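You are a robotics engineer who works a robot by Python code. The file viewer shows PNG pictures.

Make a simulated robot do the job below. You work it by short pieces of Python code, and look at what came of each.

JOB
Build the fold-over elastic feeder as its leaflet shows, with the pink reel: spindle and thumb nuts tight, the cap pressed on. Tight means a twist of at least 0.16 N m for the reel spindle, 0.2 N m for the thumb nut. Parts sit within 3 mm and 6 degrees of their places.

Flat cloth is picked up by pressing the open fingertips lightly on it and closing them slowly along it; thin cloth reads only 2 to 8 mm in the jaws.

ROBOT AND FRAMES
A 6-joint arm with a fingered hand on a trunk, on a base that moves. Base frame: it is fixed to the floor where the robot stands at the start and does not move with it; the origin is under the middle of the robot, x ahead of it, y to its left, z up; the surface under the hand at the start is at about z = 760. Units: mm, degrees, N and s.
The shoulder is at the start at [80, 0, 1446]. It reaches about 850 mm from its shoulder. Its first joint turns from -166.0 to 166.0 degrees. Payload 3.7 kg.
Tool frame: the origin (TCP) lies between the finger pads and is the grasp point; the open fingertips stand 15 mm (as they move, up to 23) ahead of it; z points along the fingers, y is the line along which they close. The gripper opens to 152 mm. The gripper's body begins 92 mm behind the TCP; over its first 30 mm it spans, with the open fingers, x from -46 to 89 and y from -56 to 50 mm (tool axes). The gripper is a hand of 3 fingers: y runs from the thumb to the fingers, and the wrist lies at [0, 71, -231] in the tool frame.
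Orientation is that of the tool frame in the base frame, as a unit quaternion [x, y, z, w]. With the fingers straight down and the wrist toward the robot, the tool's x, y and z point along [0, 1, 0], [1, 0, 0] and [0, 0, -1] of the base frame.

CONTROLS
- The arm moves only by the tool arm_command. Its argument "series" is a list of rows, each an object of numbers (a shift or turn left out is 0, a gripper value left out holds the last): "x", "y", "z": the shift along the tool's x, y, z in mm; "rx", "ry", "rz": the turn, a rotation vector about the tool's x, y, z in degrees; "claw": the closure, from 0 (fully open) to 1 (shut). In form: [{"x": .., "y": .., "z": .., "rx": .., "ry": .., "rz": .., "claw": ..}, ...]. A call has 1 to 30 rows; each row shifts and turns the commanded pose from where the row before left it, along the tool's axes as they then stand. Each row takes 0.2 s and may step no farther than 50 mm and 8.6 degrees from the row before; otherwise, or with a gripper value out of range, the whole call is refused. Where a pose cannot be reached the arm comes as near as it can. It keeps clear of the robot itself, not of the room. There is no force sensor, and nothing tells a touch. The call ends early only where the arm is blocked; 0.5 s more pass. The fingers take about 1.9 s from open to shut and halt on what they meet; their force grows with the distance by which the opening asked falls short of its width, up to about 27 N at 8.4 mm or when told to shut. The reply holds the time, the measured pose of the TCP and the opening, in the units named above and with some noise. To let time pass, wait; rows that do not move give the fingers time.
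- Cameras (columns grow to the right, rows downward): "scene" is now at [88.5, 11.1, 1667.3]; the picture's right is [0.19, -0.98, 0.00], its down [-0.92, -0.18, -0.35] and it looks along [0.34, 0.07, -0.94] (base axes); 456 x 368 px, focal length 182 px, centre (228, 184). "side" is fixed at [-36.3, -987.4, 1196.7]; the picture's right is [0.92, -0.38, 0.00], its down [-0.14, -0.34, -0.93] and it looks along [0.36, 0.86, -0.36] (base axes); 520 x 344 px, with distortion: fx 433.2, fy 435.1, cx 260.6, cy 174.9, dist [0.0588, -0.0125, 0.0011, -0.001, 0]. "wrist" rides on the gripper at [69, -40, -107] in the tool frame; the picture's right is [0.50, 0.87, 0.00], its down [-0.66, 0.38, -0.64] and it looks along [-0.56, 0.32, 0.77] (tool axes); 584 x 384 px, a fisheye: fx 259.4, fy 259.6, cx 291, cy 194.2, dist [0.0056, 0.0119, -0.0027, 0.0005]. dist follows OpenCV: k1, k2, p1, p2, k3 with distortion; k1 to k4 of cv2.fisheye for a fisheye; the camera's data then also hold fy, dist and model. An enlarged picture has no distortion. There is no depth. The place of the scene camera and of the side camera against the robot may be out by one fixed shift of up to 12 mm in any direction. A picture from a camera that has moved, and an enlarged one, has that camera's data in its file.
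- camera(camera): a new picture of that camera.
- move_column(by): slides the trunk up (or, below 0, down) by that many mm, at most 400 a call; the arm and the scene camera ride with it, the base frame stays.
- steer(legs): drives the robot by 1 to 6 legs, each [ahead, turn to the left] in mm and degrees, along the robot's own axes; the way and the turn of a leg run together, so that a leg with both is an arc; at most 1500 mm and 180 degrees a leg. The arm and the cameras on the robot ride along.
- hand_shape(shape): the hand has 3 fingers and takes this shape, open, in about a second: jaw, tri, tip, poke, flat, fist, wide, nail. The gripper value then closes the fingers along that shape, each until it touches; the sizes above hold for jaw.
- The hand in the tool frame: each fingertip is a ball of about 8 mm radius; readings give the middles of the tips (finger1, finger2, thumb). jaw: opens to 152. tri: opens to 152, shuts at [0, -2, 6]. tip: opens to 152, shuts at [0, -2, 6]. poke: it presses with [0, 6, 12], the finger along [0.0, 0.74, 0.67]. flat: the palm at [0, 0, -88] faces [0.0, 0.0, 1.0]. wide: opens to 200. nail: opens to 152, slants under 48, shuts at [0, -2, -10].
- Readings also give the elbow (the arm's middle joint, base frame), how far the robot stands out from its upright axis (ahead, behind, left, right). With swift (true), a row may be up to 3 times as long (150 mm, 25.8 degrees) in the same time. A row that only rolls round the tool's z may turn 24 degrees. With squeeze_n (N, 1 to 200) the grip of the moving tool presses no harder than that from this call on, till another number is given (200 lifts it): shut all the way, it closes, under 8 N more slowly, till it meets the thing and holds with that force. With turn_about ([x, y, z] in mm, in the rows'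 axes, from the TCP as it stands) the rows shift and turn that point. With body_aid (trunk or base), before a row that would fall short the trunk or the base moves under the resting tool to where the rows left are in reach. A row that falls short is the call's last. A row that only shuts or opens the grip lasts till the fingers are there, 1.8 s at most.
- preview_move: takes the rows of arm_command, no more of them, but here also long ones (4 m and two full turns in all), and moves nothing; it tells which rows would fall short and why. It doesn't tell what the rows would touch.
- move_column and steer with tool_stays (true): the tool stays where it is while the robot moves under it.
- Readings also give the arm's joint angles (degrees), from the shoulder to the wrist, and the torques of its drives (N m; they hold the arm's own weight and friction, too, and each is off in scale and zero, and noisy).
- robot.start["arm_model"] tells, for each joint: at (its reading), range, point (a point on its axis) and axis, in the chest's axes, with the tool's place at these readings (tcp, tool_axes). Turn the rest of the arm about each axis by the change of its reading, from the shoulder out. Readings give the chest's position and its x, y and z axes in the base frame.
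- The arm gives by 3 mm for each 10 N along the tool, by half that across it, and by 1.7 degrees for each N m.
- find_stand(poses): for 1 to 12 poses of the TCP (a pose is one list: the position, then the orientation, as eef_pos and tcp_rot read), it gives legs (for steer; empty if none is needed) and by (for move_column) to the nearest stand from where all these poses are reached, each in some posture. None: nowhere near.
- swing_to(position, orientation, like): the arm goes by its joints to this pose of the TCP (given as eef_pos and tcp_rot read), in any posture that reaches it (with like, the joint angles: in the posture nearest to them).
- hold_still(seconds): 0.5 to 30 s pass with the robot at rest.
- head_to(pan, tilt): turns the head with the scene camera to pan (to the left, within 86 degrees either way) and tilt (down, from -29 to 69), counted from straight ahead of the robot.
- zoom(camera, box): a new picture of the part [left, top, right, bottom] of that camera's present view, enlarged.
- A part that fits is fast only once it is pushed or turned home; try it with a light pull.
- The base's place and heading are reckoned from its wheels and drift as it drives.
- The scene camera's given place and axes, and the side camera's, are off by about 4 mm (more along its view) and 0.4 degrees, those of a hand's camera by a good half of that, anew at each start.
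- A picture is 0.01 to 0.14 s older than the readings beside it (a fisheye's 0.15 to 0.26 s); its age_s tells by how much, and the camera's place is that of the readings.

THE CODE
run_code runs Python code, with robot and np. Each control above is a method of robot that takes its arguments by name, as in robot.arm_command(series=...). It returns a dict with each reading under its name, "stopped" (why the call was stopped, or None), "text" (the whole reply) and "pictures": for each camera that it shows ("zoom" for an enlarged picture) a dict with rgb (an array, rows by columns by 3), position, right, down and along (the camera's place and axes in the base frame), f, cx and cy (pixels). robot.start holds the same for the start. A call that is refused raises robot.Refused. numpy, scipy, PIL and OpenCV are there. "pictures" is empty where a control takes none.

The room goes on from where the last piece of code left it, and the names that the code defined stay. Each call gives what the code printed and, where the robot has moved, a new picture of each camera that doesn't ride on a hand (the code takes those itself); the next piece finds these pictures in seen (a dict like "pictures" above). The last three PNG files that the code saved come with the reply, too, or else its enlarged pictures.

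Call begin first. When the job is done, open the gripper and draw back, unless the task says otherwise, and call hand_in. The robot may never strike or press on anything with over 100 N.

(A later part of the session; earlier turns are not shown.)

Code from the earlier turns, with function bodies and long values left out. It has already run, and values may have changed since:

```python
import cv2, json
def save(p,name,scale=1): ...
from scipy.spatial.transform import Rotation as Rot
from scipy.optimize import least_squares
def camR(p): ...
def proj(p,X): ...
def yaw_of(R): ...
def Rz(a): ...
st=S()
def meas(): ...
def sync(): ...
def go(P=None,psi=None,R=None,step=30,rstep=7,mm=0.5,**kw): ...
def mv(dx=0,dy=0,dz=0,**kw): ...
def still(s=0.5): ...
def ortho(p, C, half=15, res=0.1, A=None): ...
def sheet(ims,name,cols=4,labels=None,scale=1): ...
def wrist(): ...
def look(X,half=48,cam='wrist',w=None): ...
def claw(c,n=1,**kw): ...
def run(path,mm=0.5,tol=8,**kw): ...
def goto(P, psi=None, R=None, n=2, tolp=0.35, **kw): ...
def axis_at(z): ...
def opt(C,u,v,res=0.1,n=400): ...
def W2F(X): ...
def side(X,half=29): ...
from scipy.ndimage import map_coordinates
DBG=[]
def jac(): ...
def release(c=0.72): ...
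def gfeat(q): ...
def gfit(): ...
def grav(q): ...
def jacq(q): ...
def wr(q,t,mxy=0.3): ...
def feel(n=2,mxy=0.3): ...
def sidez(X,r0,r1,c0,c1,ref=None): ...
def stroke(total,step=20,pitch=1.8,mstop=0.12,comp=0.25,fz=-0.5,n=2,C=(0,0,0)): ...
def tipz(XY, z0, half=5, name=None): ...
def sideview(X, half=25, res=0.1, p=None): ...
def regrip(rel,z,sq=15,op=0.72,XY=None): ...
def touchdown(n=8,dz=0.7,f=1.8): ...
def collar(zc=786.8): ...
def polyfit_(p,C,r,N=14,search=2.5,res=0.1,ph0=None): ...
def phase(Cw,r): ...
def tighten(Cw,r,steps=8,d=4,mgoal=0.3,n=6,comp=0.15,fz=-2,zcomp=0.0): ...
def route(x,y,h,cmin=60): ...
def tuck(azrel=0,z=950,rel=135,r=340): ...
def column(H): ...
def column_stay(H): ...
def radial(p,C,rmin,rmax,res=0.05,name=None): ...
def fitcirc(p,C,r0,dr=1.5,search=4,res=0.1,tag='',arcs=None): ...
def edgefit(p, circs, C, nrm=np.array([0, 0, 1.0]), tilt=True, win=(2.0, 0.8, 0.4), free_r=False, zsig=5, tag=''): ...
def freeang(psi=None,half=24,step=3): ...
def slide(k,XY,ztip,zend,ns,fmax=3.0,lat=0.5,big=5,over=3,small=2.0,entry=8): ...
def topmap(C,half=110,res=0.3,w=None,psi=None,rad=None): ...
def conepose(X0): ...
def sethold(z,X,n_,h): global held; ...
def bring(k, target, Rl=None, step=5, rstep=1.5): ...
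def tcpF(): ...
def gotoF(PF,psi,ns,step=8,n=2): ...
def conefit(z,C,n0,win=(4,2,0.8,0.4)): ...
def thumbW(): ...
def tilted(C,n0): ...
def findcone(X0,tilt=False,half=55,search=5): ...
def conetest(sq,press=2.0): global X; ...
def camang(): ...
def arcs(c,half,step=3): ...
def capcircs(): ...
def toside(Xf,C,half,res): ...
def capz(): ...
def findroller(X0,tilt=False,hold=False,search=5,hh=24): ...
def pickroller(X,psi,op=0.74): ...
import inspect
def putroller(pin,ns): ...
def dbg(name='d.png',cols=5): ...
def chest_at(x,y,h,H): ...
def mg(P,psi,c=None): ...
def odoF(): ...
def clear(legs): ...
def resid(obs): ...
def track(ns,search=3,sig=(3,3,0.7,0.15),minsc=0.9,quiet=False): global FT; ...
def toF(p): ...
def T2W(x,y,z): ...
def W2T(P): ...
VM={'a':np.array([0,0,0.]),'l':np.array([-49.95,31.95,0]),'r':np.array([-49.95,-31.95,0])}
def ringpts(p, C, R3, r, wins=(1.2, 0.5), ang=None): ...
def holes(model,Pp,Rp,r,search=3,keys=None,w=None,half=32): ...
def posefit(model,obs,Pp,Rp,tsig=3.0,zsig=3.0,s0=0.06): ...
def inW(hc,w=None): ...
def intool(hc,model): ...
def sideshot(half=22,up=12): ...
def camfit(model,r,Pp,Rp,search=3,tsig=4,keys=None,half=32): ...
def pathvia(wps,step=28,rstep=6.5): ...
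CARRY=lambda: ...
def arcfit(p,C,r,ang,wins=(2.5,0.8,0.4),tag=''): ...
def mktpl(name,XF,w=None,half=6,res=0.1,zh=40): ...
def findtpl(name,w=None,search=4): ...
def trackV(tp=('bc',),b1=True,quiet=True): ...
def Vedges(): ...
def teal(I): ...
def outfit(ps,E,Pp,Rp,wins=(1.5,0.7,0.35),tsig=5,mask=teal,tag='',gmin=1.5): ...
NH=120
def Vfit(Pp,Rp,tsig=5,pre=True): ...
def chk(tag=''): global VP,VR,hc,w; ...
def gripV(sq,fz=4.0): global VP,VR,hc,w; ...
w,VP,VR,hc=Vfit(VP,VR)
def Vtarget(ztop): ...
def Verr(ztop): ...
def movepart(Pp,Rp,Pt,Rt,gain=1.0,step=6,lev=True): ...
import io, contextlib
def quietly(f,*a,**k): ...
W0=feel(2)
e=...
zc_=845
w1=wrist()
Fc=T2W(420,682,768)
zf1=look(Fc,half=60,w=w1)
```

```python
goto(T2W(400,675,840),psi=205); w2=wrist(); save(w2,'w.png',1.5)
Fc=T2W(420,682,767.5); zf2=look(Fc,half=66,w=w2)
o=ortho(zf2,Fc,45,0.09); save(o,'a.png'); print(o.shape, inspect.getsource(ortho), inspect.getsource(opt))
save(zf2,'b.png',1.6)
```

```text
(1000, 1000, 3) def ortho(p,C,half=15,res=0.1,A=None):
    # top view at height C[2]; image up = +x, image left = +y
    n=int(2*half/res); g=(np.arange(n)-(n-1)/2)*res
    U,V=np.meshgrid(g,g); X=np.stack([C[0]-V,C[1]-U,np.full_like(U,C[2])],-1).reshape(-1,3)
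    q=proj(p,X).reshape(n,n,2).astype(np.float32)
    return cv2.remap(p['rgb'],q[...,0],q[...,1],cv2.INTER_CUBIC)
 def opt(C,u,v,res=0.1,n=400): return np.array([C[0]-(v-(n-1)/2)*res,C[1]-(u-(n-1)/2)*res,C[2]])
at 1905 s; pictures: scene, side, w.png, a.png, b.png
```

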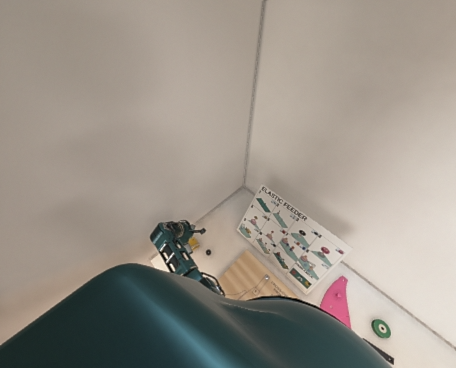

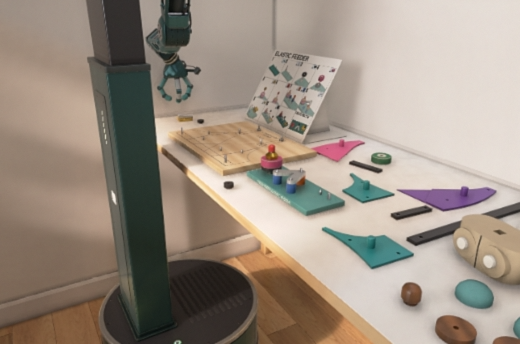

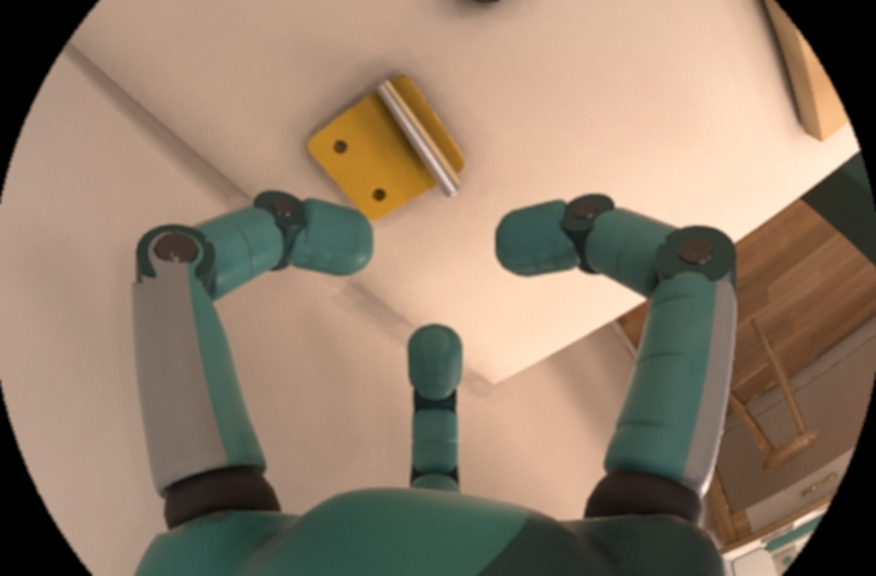

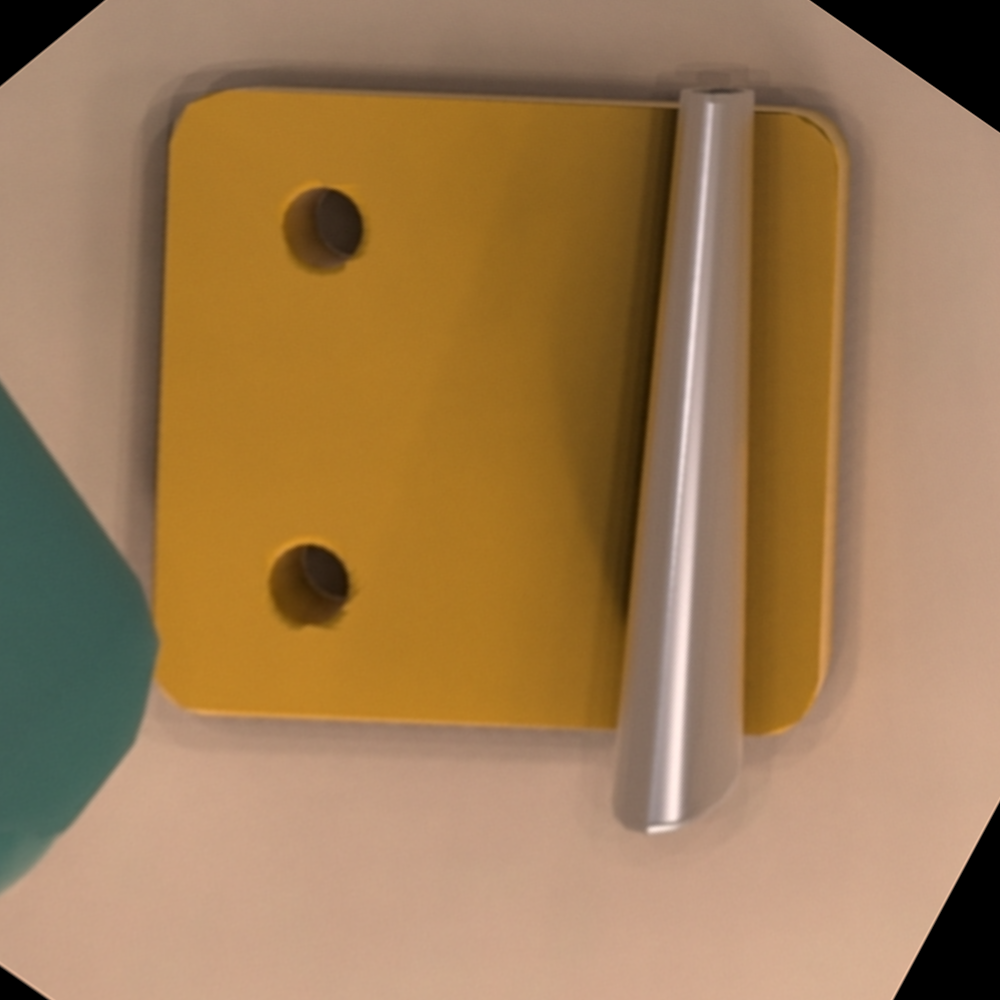

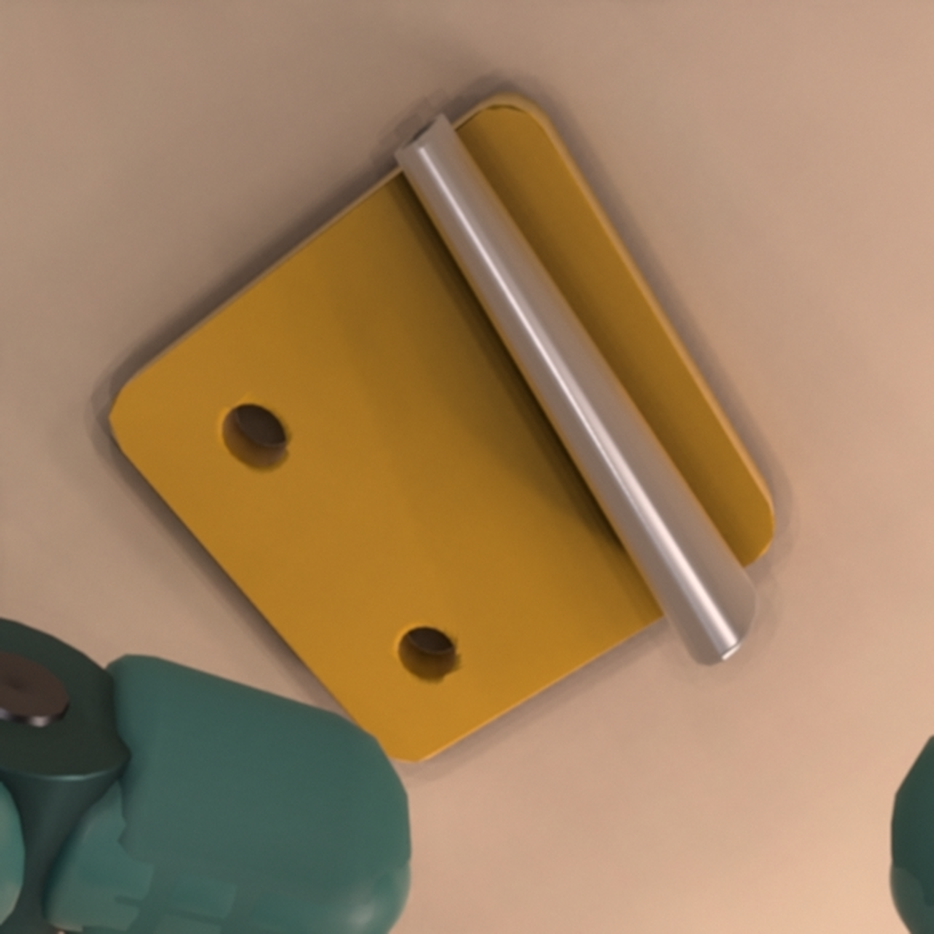

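```python
FM={'h4':np.array([0,16,0.]),'h5':np.array([0,-16,0.]),'f':np.array([-46,0,0.])}
def Fedges():
    pts=[];nr=[]
    for k in ('h4','h5'):
        for a in np.radians(np.arange(0,360,12.)): u=np.array([np.cos(a),np.sin(a),0]); pts.append(FM[k]+3.7*u); nr.append(u)
    for t in np.arange(-21,21.1,1.2): pts.append([13.9,t,0]); nr.append([1,0,0]); pts.append([-45.9,t,0]); nr.append([-1,0,0])
    for t in np.arange(-27,7.1,1.0): pts.append([t,27.9,0]); nr.append([0,1,0]); pts.append([t,-27.9,0]); nr.append([0,-1,0])
    return np.array(pts,float),np.array(nr,float)
FE=Fedges()
notyellow=lambda I:~((I[...,2]<0.5*I[...,0])&(I[...,0]>50))
def Ffit(Pp,Rp,tsig=5,wins=(2.0,0.9,0.45)):
    global NH
    NH=60; w=wrist()
    ps=[look(Pp+Rp@np.array(c),half=48,w=w) for c in ([0,14,0],[0,-14,0],[-36,12,0],[-36,-12,0])]; ps=[p for p in ps if p]
    P,R=outfit(ps,FE,Pp,Rp,tsig=tsig,tag='F',mask=notyellow,wins=wins,gmin=1.2); Rc=camR(w); return w,P,R,(Rc.T@(P-w['position']),Rc.T@R)
h5=opt(Fc,325,229,0.09,1000); h4=opt(Fc,310,585,0.09,1000); d=h4-h5
FP=(h4+h5)/2; FR=Rz(np.degrees(np.arctan2(d[1],d[0]))-90)
DBG.clear(); w,FP,FR,hc=Ffit(FP,FR); dbg(cols=2); print(W2T(FP))
claw(0.78,2); print(st.last['fingertips'])
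G=FP+FR@[-33,8,0]; psiF=np.degrees(np.arctan2(FR[1,0],FR[0,0]))+120; print(psiF,W2T(G),[mg([G[0],G[1],zz],psiF) for zz in (765,800)])
```

```text
F pose [377.71 736.38 766.88] yaw 87.8 tilt [-0.28  0.2 ] inl 343 464
[430.49 696.95 766.88]
[[22.1, 12.9, -10.1], [-20.8, 12.5, -9.9], [0.1, -25.5, -10.3]]
207.76204915552609 [417.29 665.66 766.95] [42, 52]
at 1907 s; pictures: scene, side, d.png
```

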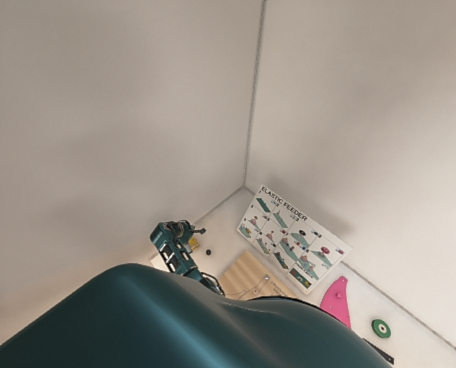

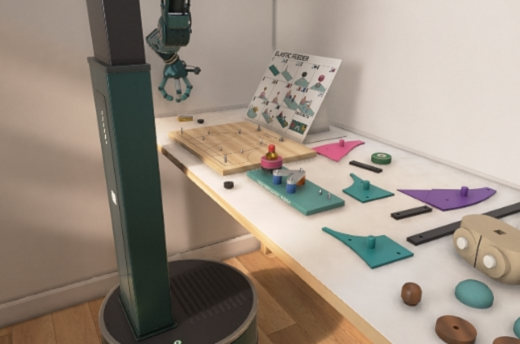

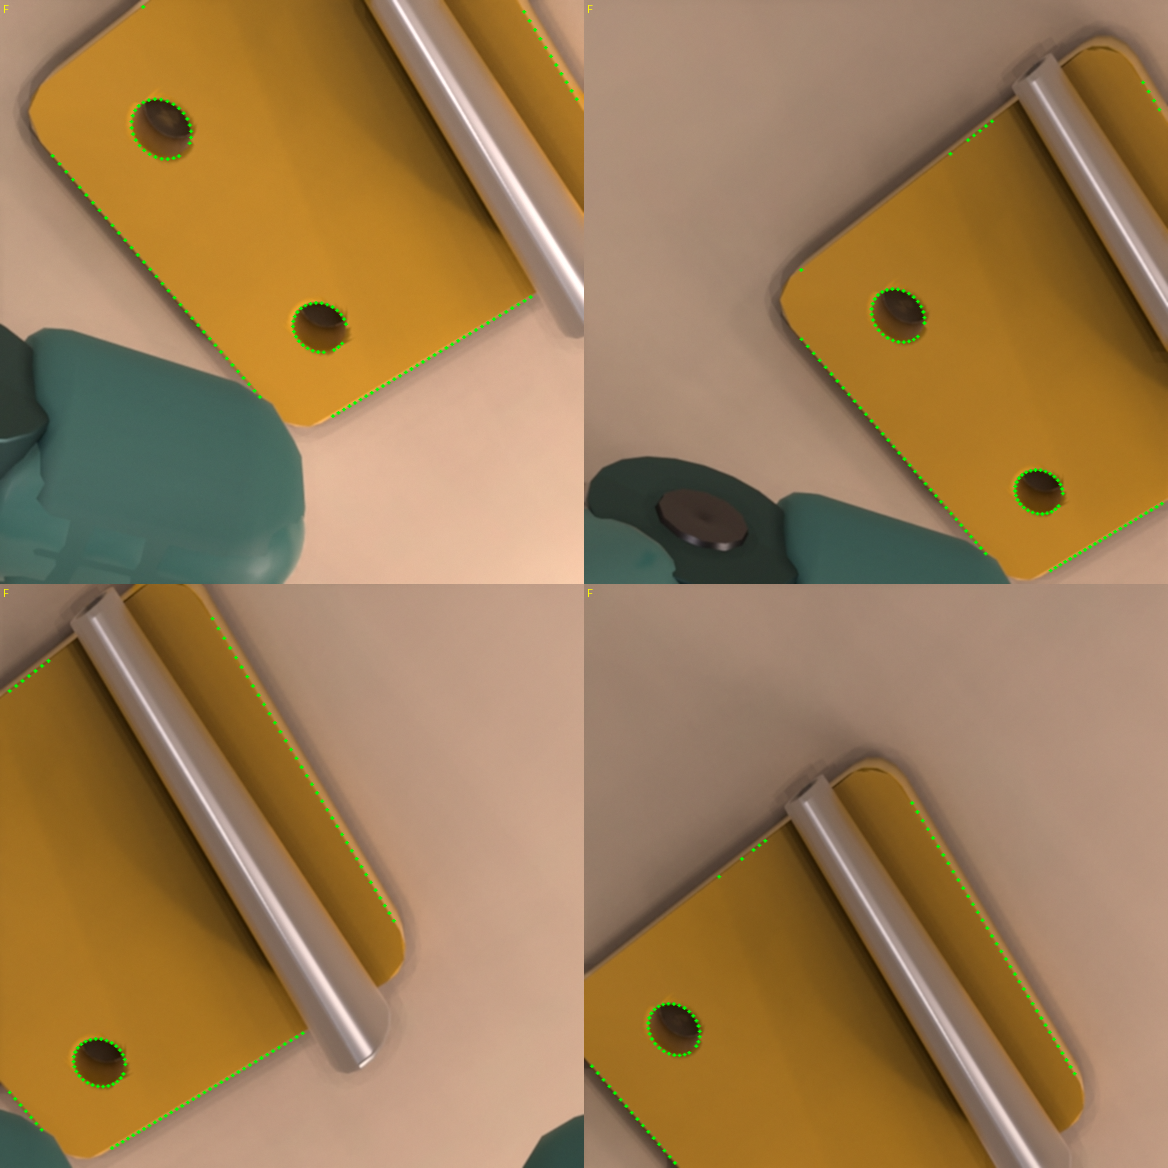

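```python
def Fchk(tag='',**k):
    global w,FP,FR,hc
    DBG.clear(); w,FP,FR,hc=Ffit(*inW(hc),**k); it=intool(hc,FM); print('>>',tag,st.last['time_s'],{k:v.tolist() for k,v in it.items()},st.last['opening'])
G=FP+FR@[-32,9,0]
goto([G[0],G[1],800],psi=psiF,step=10); w,FP,FR,hc=Ffit(FP,FR,tsig=0.5); G=FP+FR@[-32,9,0]
goto([G[0],G[1],771],psi=psiF,step=5); w,FP,FR,hc=Ffit(FP,FR,tsig=0.5); G=FP+FR@[-32,9,0]; e=G-axis_at(G[2]); print(e); mv(e[0]*.7,e[1]*.7,0)
touchdown(n=12,dz=0.8,f=1.5); DBG.clear(); w,FP,FR,hc=Ffit(FP,FR,tsig=0.5); Fchk('down'); save(w,'a.png',1.5)
claw(1,2,squeeze_n=5); r=claw(1,2,squeeze_n=12); print(r['opening'],r['fingertips'],feel(2)[:3]); w,FP,FR,hc=Ffit(FP,FR); Fchk('shut')
dbg(cols=2); save(w,'w.png',1.5)
```

```text
F pose [377.58 736.86 768.12] yaw 87.8 tilt [ 0.04 -0.71] inl 176 255
F pose [377.42 736.89 768.58] yaw 87.7 tilt [-0.31  0.19] inl 193 267
[-1.56  0.77  0.  ]
z 771.0 Fz 0.3 33.9
z 771.0 Fz -0.5 33.9
z 770.1 Fz -0.0 33.9
z 768.1 Fz 0.3 33.9
z 766.5 Fz -0.6 33.9
z 766.7 Fz -1.4 34.0
z 766.1 Fz -1.1 34.1
z 766.4 Fz -1.9 33.6
F pose [377.49 736.27 767.56] yaw 87.7 tilt [-0.6  0.6] inl 174 246
F pose [377.62 736.17 767.73] yaw 87.7 tilt [-0.7   0.82] inl 174 240
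>> down 1926.0 {'h4': [-29.75, -9.18, -3.77], 'h5': [-13.65, -36.83, -4.09], 'f': [18.04, 0.14, -4.81]} 33.6
8.8 [[18.6, 11.8, -10.2], [-6.9, 3.7, -11.1], [-0.3, -8.7, -10.9]] [ 0.46  0.65 -2.8 ]
F pose [373.94 738.5  764.5 ] yaw 90.6 tilt [ 3.13 -5.49] inl 90 165
F pose [377.57 734.   770.47] yaw 87.9 tilt [-0.55 -2.35] inl 163 203
>> shut 1929.0 {'h4': [-28.4, -8.68, -7.2], 'h5': [-12.48, -36.44, -7.44], 'f': [19.43, 0.28, -5.29]} 8.4
at 1929 s; pictures: scene, side, a.png, d.png, w.png
```

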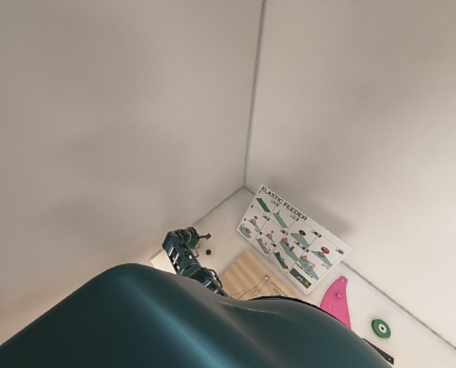

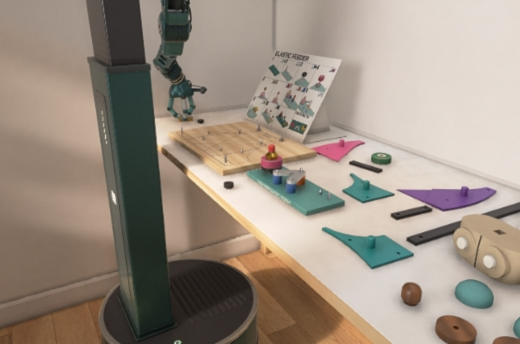

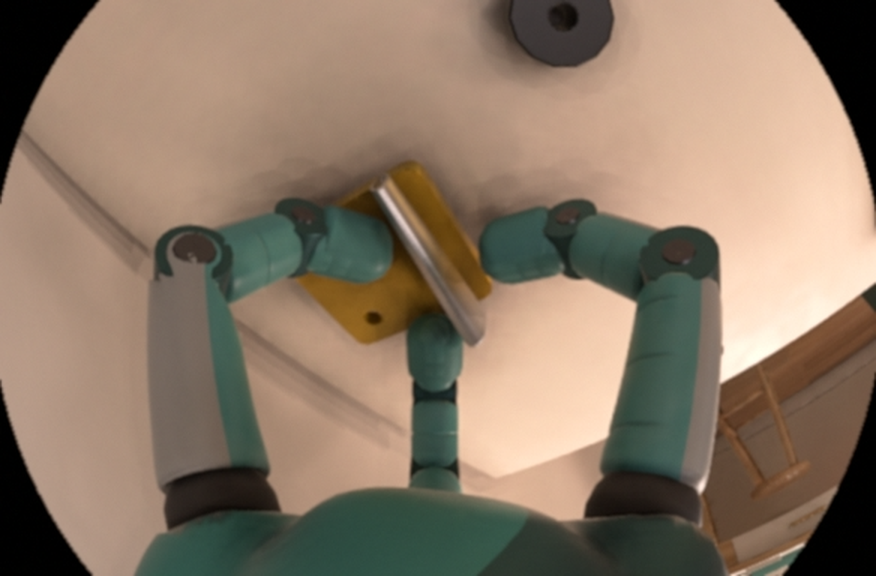

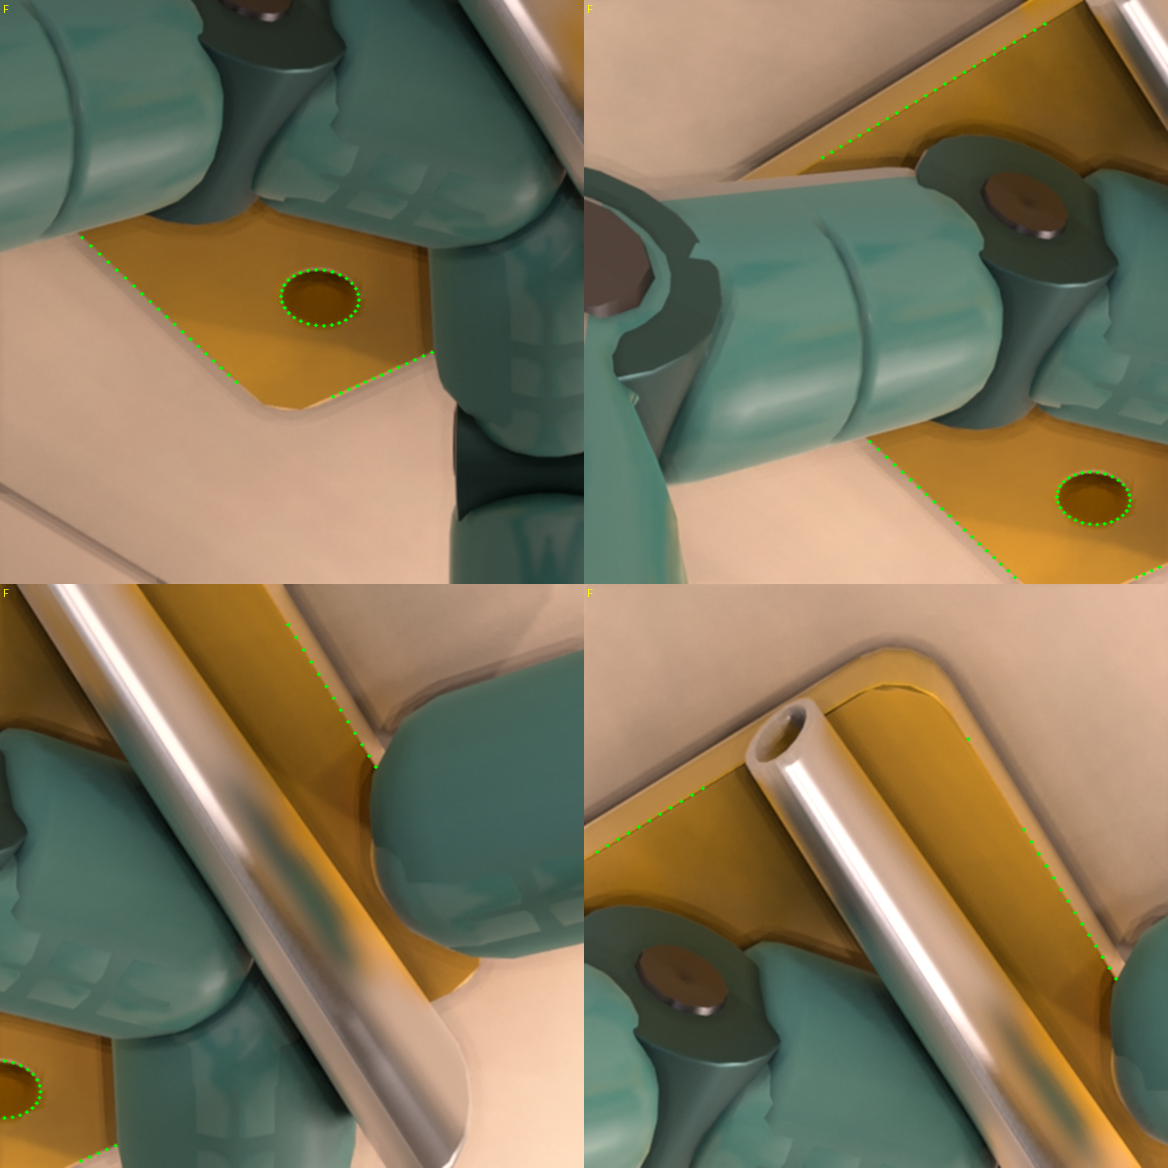

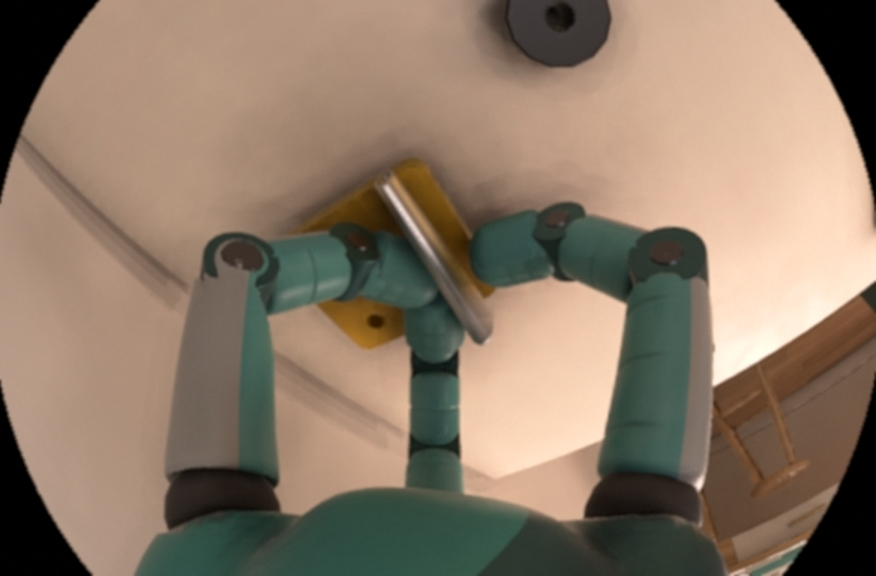

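```python
release(0.78); sync(); mv(dz=45,step=8); go(T2W(440,630,830),step=12); still()
ims=[]
for c in (0.66,0.6,0.55,0.5,0.45):
    r=claw(c,2); still(); print(c,st.last['opening'],st.last['fingertips']); ims.append(sideshot(29))
sheet(ims[1:],'a.png',cols=2,scale=1.6); w=wrist(); save(w,'w.png',1.5)
```

```text
0.66 50.7 [[30.7, 16.8, -6.7], [-28.8, 16.8, -8.0], [0.2, -34.2, -8.1]]
0.6 60.0 [[33.9, 18.9, -1.0], [-33.3, 19.0, -2.0], [-0.3, -39.8, -1.2]]
0.55 68.6 [[36.8, 21.3, 4.1], [-37.3, 21.2, 3.3], [-0.2, -42.6, 4.1]]
0.5 76.0 [[40.3, 22.7, 5.9], [-39.6, 22.6, 5.7], [0.1, -47.5, 5.7]]
0.45 82.7 [[43.5, 25.2, 6.3], [-42.6, 25.2, 6.4], [-0.4, -50.2, 5.5]]
at 1942 s; pictures: scene, side, a.png, w.png
```

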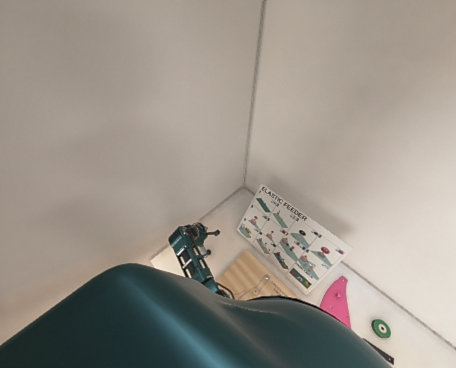

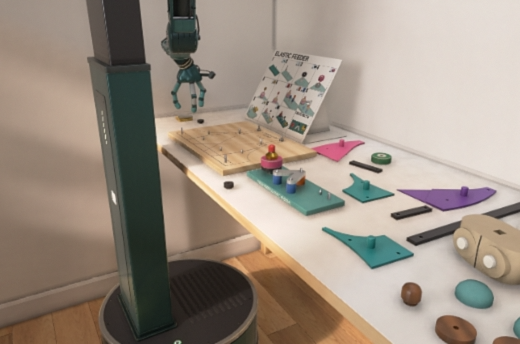

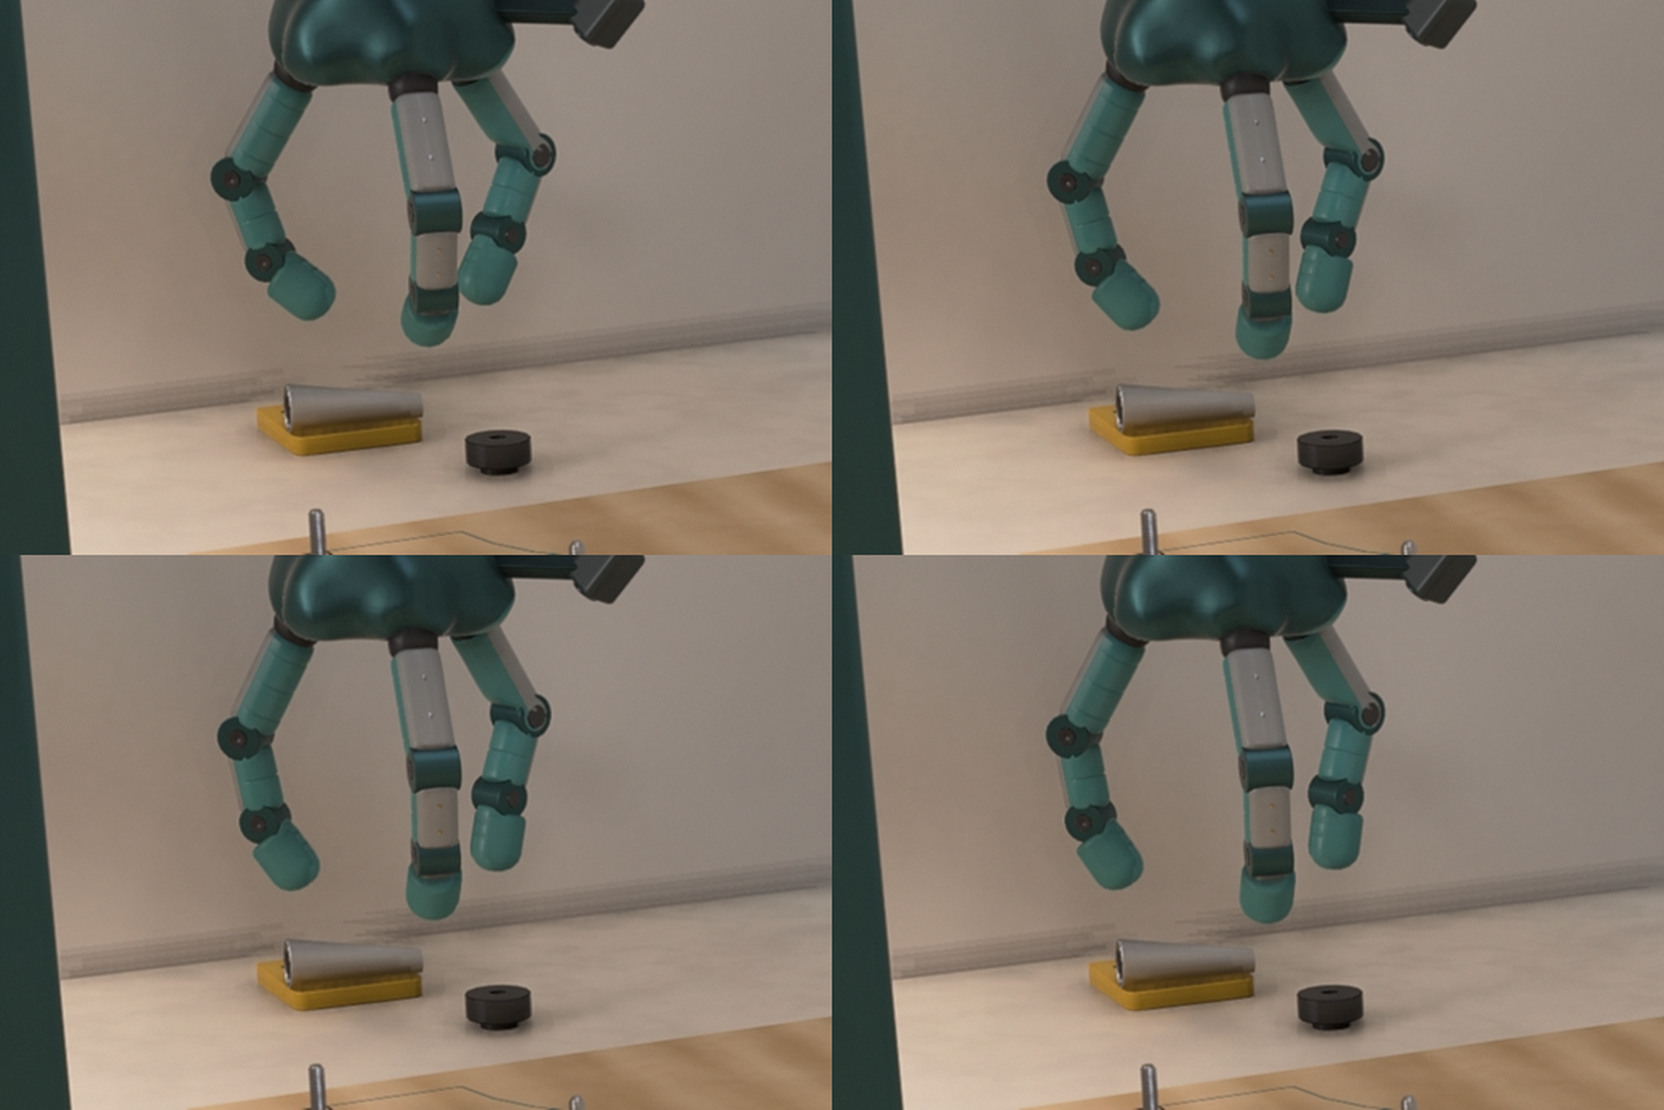

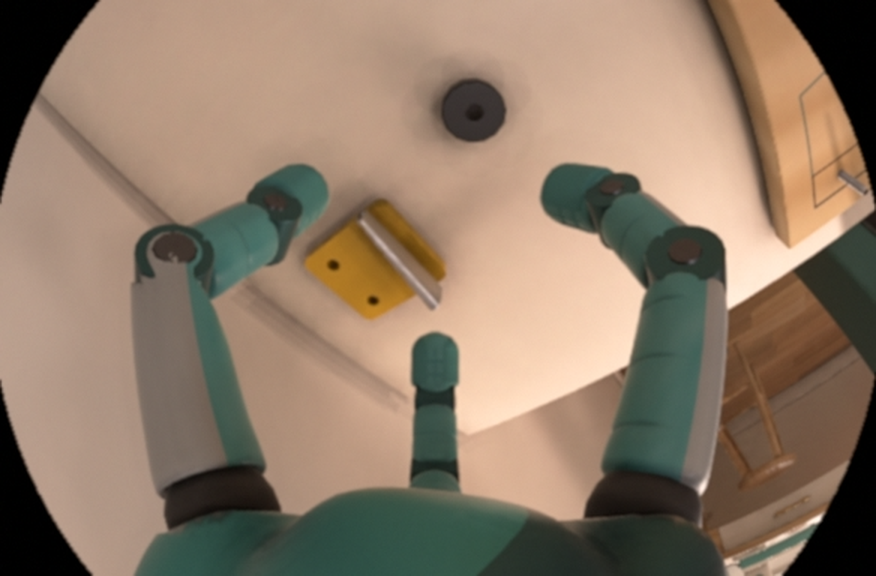

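```python
claw(0.80,2); still()
FR=Rz(np.degrees(np.arctan2(FR[1,0],FR[0,0]))); FP=np.array([377.6,735.0,767.6])
goto(T2W(400,675,825),psi=psiF,step=10); DBG.clear(); w,FP,FR,hc=Ffit(FP,FR,tsig=0.2,wins=(3,1.5,0.7,0.4)); dbg(cols=2)
psiF=np.degrees(np.arctan2(FR[1,0],FR[0,0]))+120; G=FP+FR@[-30,6,0]
goto([G[0],G[1],795],psi=psiF,step=10); goto([G[0],G[1],769.0],psi=psiF,step=5); print(meas()[0],feel(2)[:3]); w,FP,FR,hc=Ffit(FP,FR,tsig=0.2); Fchk('down',tsig=0.2)
claw(1,2,squeeze_n=4); r=claw(1,2,squeeze_n=12); print(r['opening'],r['fingertips'],feel(2)[:3])
w=wrist(); save(w,'w.png',1.5); save(look(FP+FR@[-30,0,0],half=66),'a.png',1.6)
```

```text
F pose [374.08 737.81 765.06] yaw 95.1 tilt [17.42  1.05] inl 167 261
[370.1 707.  768.9] [ 0.18 -0.54  0.65]
F pose [378.57 735.21 772.37] yaw 95.7 tilt [0.29 4.59] inl 116 163
F pose [376.94 737.22 769.46] yaw 96.4 tilt [1.19 4.02] inl 111 174
>> down 1954.4 {'h4': [-28.87, -6.92, -4.58], 'h5': [-13.41, -34.93, -3.59], 'f': [19.1, 1.18, -7.0]} 30.0
8.0 [[14.4, 8.1, -10.9], [-7.6, 4.7, -10.7], [-0.7, -9.4, -12.4]] [ 0.27  0.65 -0.34]
at 1958 s; pictures: scene, side, d.png, w.png, a.png
```

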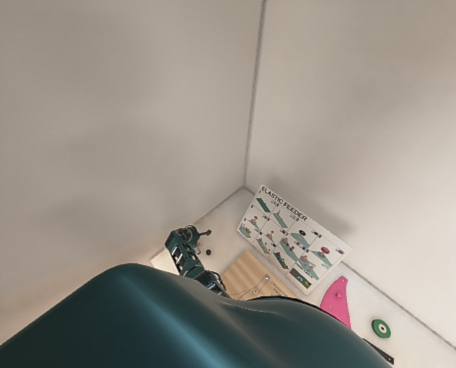

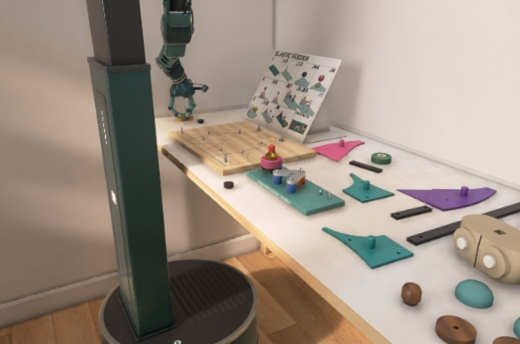

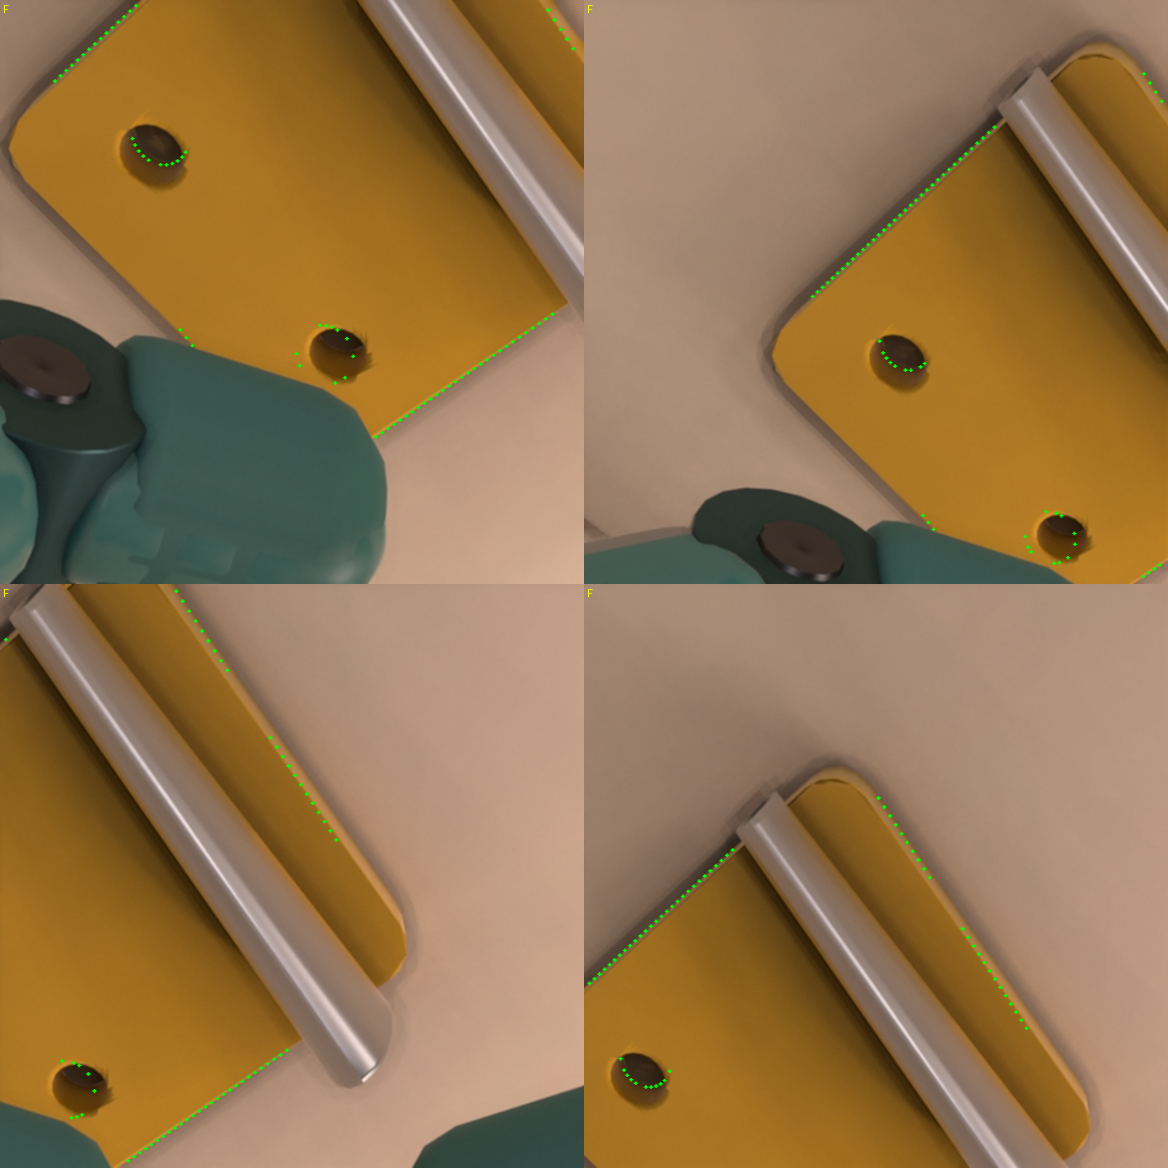

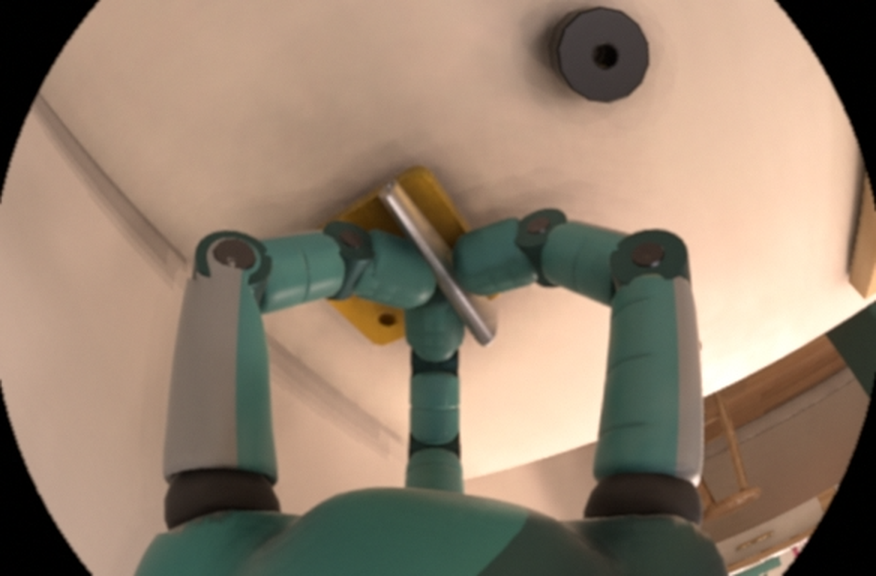

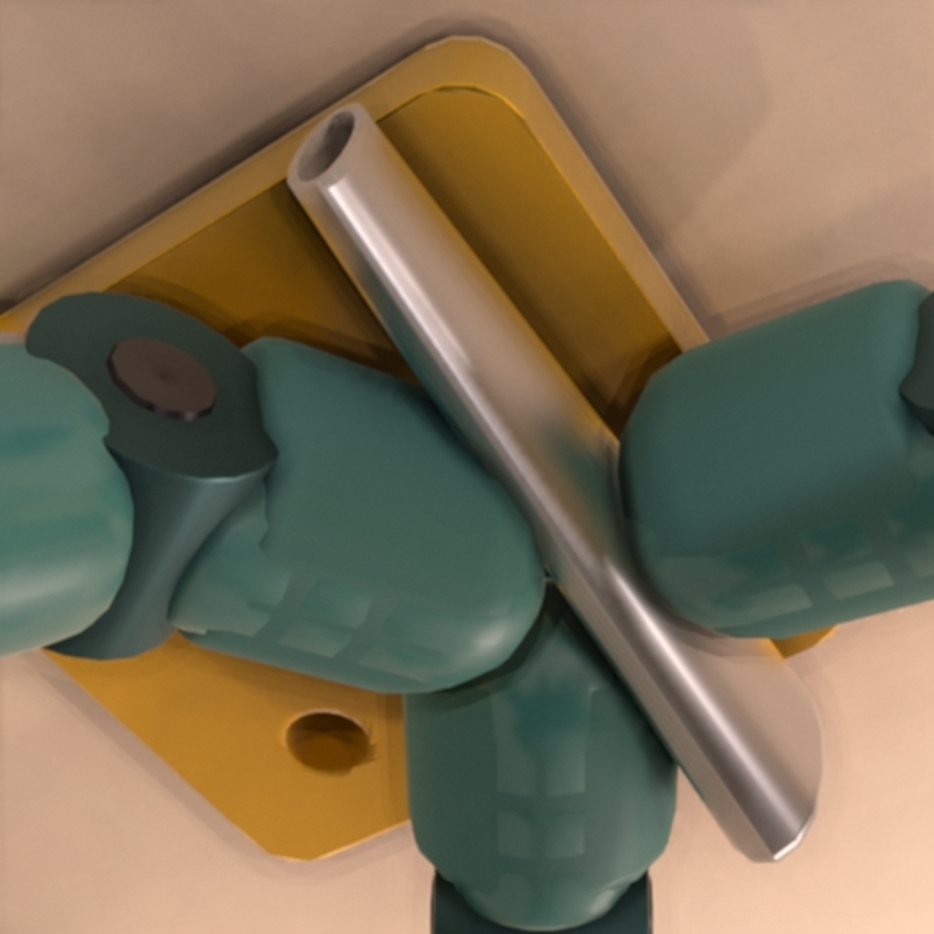

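```python
def Foutline(rc=5.0):
    pts=[];nr=[]
    for t in np.arange(-22,22.1,1.0): pts+= [[14,t,0],[-46,t,0]]; nr+=[[1,0,0],[-1,0,0]]
    for t in np.arange(-26,8.1,1.0): pts+=[[t,28,0],[t,-28,0]]; nr+=[[0,1,0],[0,-1,0]]
    for cx,cy,a0 in ((14-rc,28-rc,0),(-46+rc,28-rc,90),(-46+rc,-28+rc,180),(14-rc,-28+rc,270)):
        for a in np.radians(a0+np.arange(10,90,10)): u=np.array([np.cos(a),np.sin(a),0]); pts.append(np.array([cx,cy,0])+rc*u); nr.append(u)
    return np.array(pts,float),np.array(nr,float)
FO=Foutline()
def yel(I): return np.clip(((I[...,0]-I[...,2])/(I[...,0]+12)-0.38)/0.22,0,1)*(I[...,0]>I[...,1])
def fingermask(w):
    I=cv2.GaussianBlur(w['rgb'].astype(np.float32),(0,0),0.8); m=((I[...,1]-I[...,0]>2)|(I.max(-1)<55)).astype(np.uint8)
    m=cv2.morphologyEx(m,cv2.MORPH_CLOSE,np.ones((9,9),np.uint8)); return cv2.dilate(m,np.ones((5,5),np.uint8))>0
def Ffit(Pp,Rp,tsig=8,wins=(4,2,1,0.6),mask=None,holesw=True,th=8.0):
    w=wrist(); mask=fingermask(w) if mask is None else mask
    ps=[look(Pp+Rp@np.array(c),half=48,w=w) for c in ([2,15,0],[2,-15,0],[-34,15,0],[-34,-15,0])]; ps=[p for p in ps if p]
    F=[cv2.GaussianBlur(p['rgb'].astype(np.float32),(0,0),1.0) for p in ps]; x=np.zeros(6); C0=np.array([-16,0,0.])
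    def pose(x):
        R=Rot.from_rotvec(x[3:],degrees=True).as_matrix()@Rp; return Pp+Rp@C0+x[:3]-R@C0,R
    for it_,wn in enumerate(wins):
        P,R=pose(x); pts,nr=FO; cam=R.T@(w['position']-P); face=((cam-pts)*nr).sum(1)>0
        A=pts-np.outer(face*th,[0,0,1]); kind=np.zeros(len(A),int); N=nr
        if wn<=1:
            sel=((cam-pts)*nr).sum(1)>12; A=np.r_[A,pts[sel]]; N=np.r_[N,nr[sel]]; kind=np.r_[kind,np.ones(sel.sum(),int)]
        if wn<=2 and holesw:
            for k in ('h4','h5'):
                a=np.radians(np.arange(0,360,15.)); u=np.stack([np.cos(a),np.sin(a),0*a],1); A=np.r_[A,FM[k]+3.75*u]; N=np.r_[N,u]; kind=np.r_[kind,np.full(len(a),2)]
        qw=np.round(proj(w,P+A@R.T)).astype(int); vis=~mask[np.clip(qw[:,1],0,383),np.clip(qw[:,0],0,583)]
        tt=(-36-cam[0])/(A[:,0]-cam[0]+1e-9); hit=cam+tt[:,None]*(A-cam); vis&=~((tt>0)&(tt<1)&(np.abs(hit[:,1])<31)&(hit[:,2]<18+hit[:,1]*0.17+3))
        M=[]
        for p,f in zip(ps,F):
            ds=np.linspace(-wn,wn,41); q=np.array([proj(p,P+(A+N*d)@R.T) for d in ds]); H_,W_=f.shape[:2]
            ins=((q[...,0]>2)&(q[...,0]<W_-3)&(q[...,1]>2)&(q[...,1]<H_-3)).all(0)
            I=np.stack([map_coordinates(f[...,k],[q[...,1],q[...,0]],order=1,mode='nearest') for k in range(3)],-1); Y=yel(I); L=I[...,0]
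            g0=Y[:-2]-Y[2:]; g1=np.abs(L[2:]-L[:-2])/100; g2=(L[2:]-L[:-2])/100; g=np.where(kind==0,g0,np.where(kind==1,g1,g2)); k=g.argmax(0); idx=np.arange(len(A))
            ok=vis&ins&(k>0)&(k<38)&np.where(kind==0,(Y[:k.max()+1].max(0)>0.7)&(Y[-1]<0.4),g.max(0)>0.012)
            tg=np.cross([0,0,1],N); t2=proj(p,P+(A+0.1*tg)@R.T)-proj(p,P+A@R.T); nn=np.stack([t2[:,1],-t2[:,0]],1); nn/=np.linalg.norm(nn,axis=1)[:,None]
            M.append((p,A[ok],q[k+1,idx][ok],nn[ok],np.linalg.norm(P-p['position'])/p['f']))
        fs=max(wn/8,0.12)
        def res(x):
            P,R=pose(x); r=np.concatenate([((proj(p,P+a@R.T)-Q)*nn).sum(1)*sc/fs for p,a,Q,nn,sc in M if len(a)])
            return np.r_[np.sign(r)*np.sqrt(np.log1p(r*r)),x[3:5]/tsig*3,x[2]/6]
        s=least_squares(res,x); x=s.x
    P,R=pose(x)
    for p,a,Q,nn,sc in M:
        im=p['rgb'].copy()
        if len(a):
            for q in proj(p,P+a@R.T): cv2.circle(im,(int(q[0]*16),int(q[1]*16)),24,(0,255,0),-1,cv2.LINE_AA,4)
        DBG.append((im,'F'))
    print('F pose',P,'yaw %.1f'%np.degrees(np.arctan2(R[1,0],R[0,0])),'tilt',R[:2,2]*57.3,'inl',int((np.abs(s.fun)<1).sum()),len(s.fun))
    Rc=camR(w); return w,P,R,(Rc.T@(P-w['position']),Rc.T@R)
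Pm,Rm=meas(); FR=Rz(yaw_of(Rm)-120); FP=np.r_[(Pm-FR@[-30,6,0])[:2],767.6]
for i in range(2): DBG.clear(); w,FP,FR,hc=Ffit(FP,FR)
print(intool(hc,FM)); dbg(cols=2); save(side(W2F(FP)+[0,-20,5],half=20),'b.png',2)
```

```text
F pose [372.36 735.92 765.4 ] yaw 98.1 tilt [-0.02  1.14] inl 198 257
F pose [372.31 735.98 765.28] yaw 98.1 tilt [-0.06  0.96] inl 202 247
{'h4': array([-31.64,  -2.63,   0.15]), 'h5': array([-17.04, -31.11,   0.26]), 'f': array([16.59,  4.11, -0.38])}
at 1958 s; pictures: d.png, b.png
```

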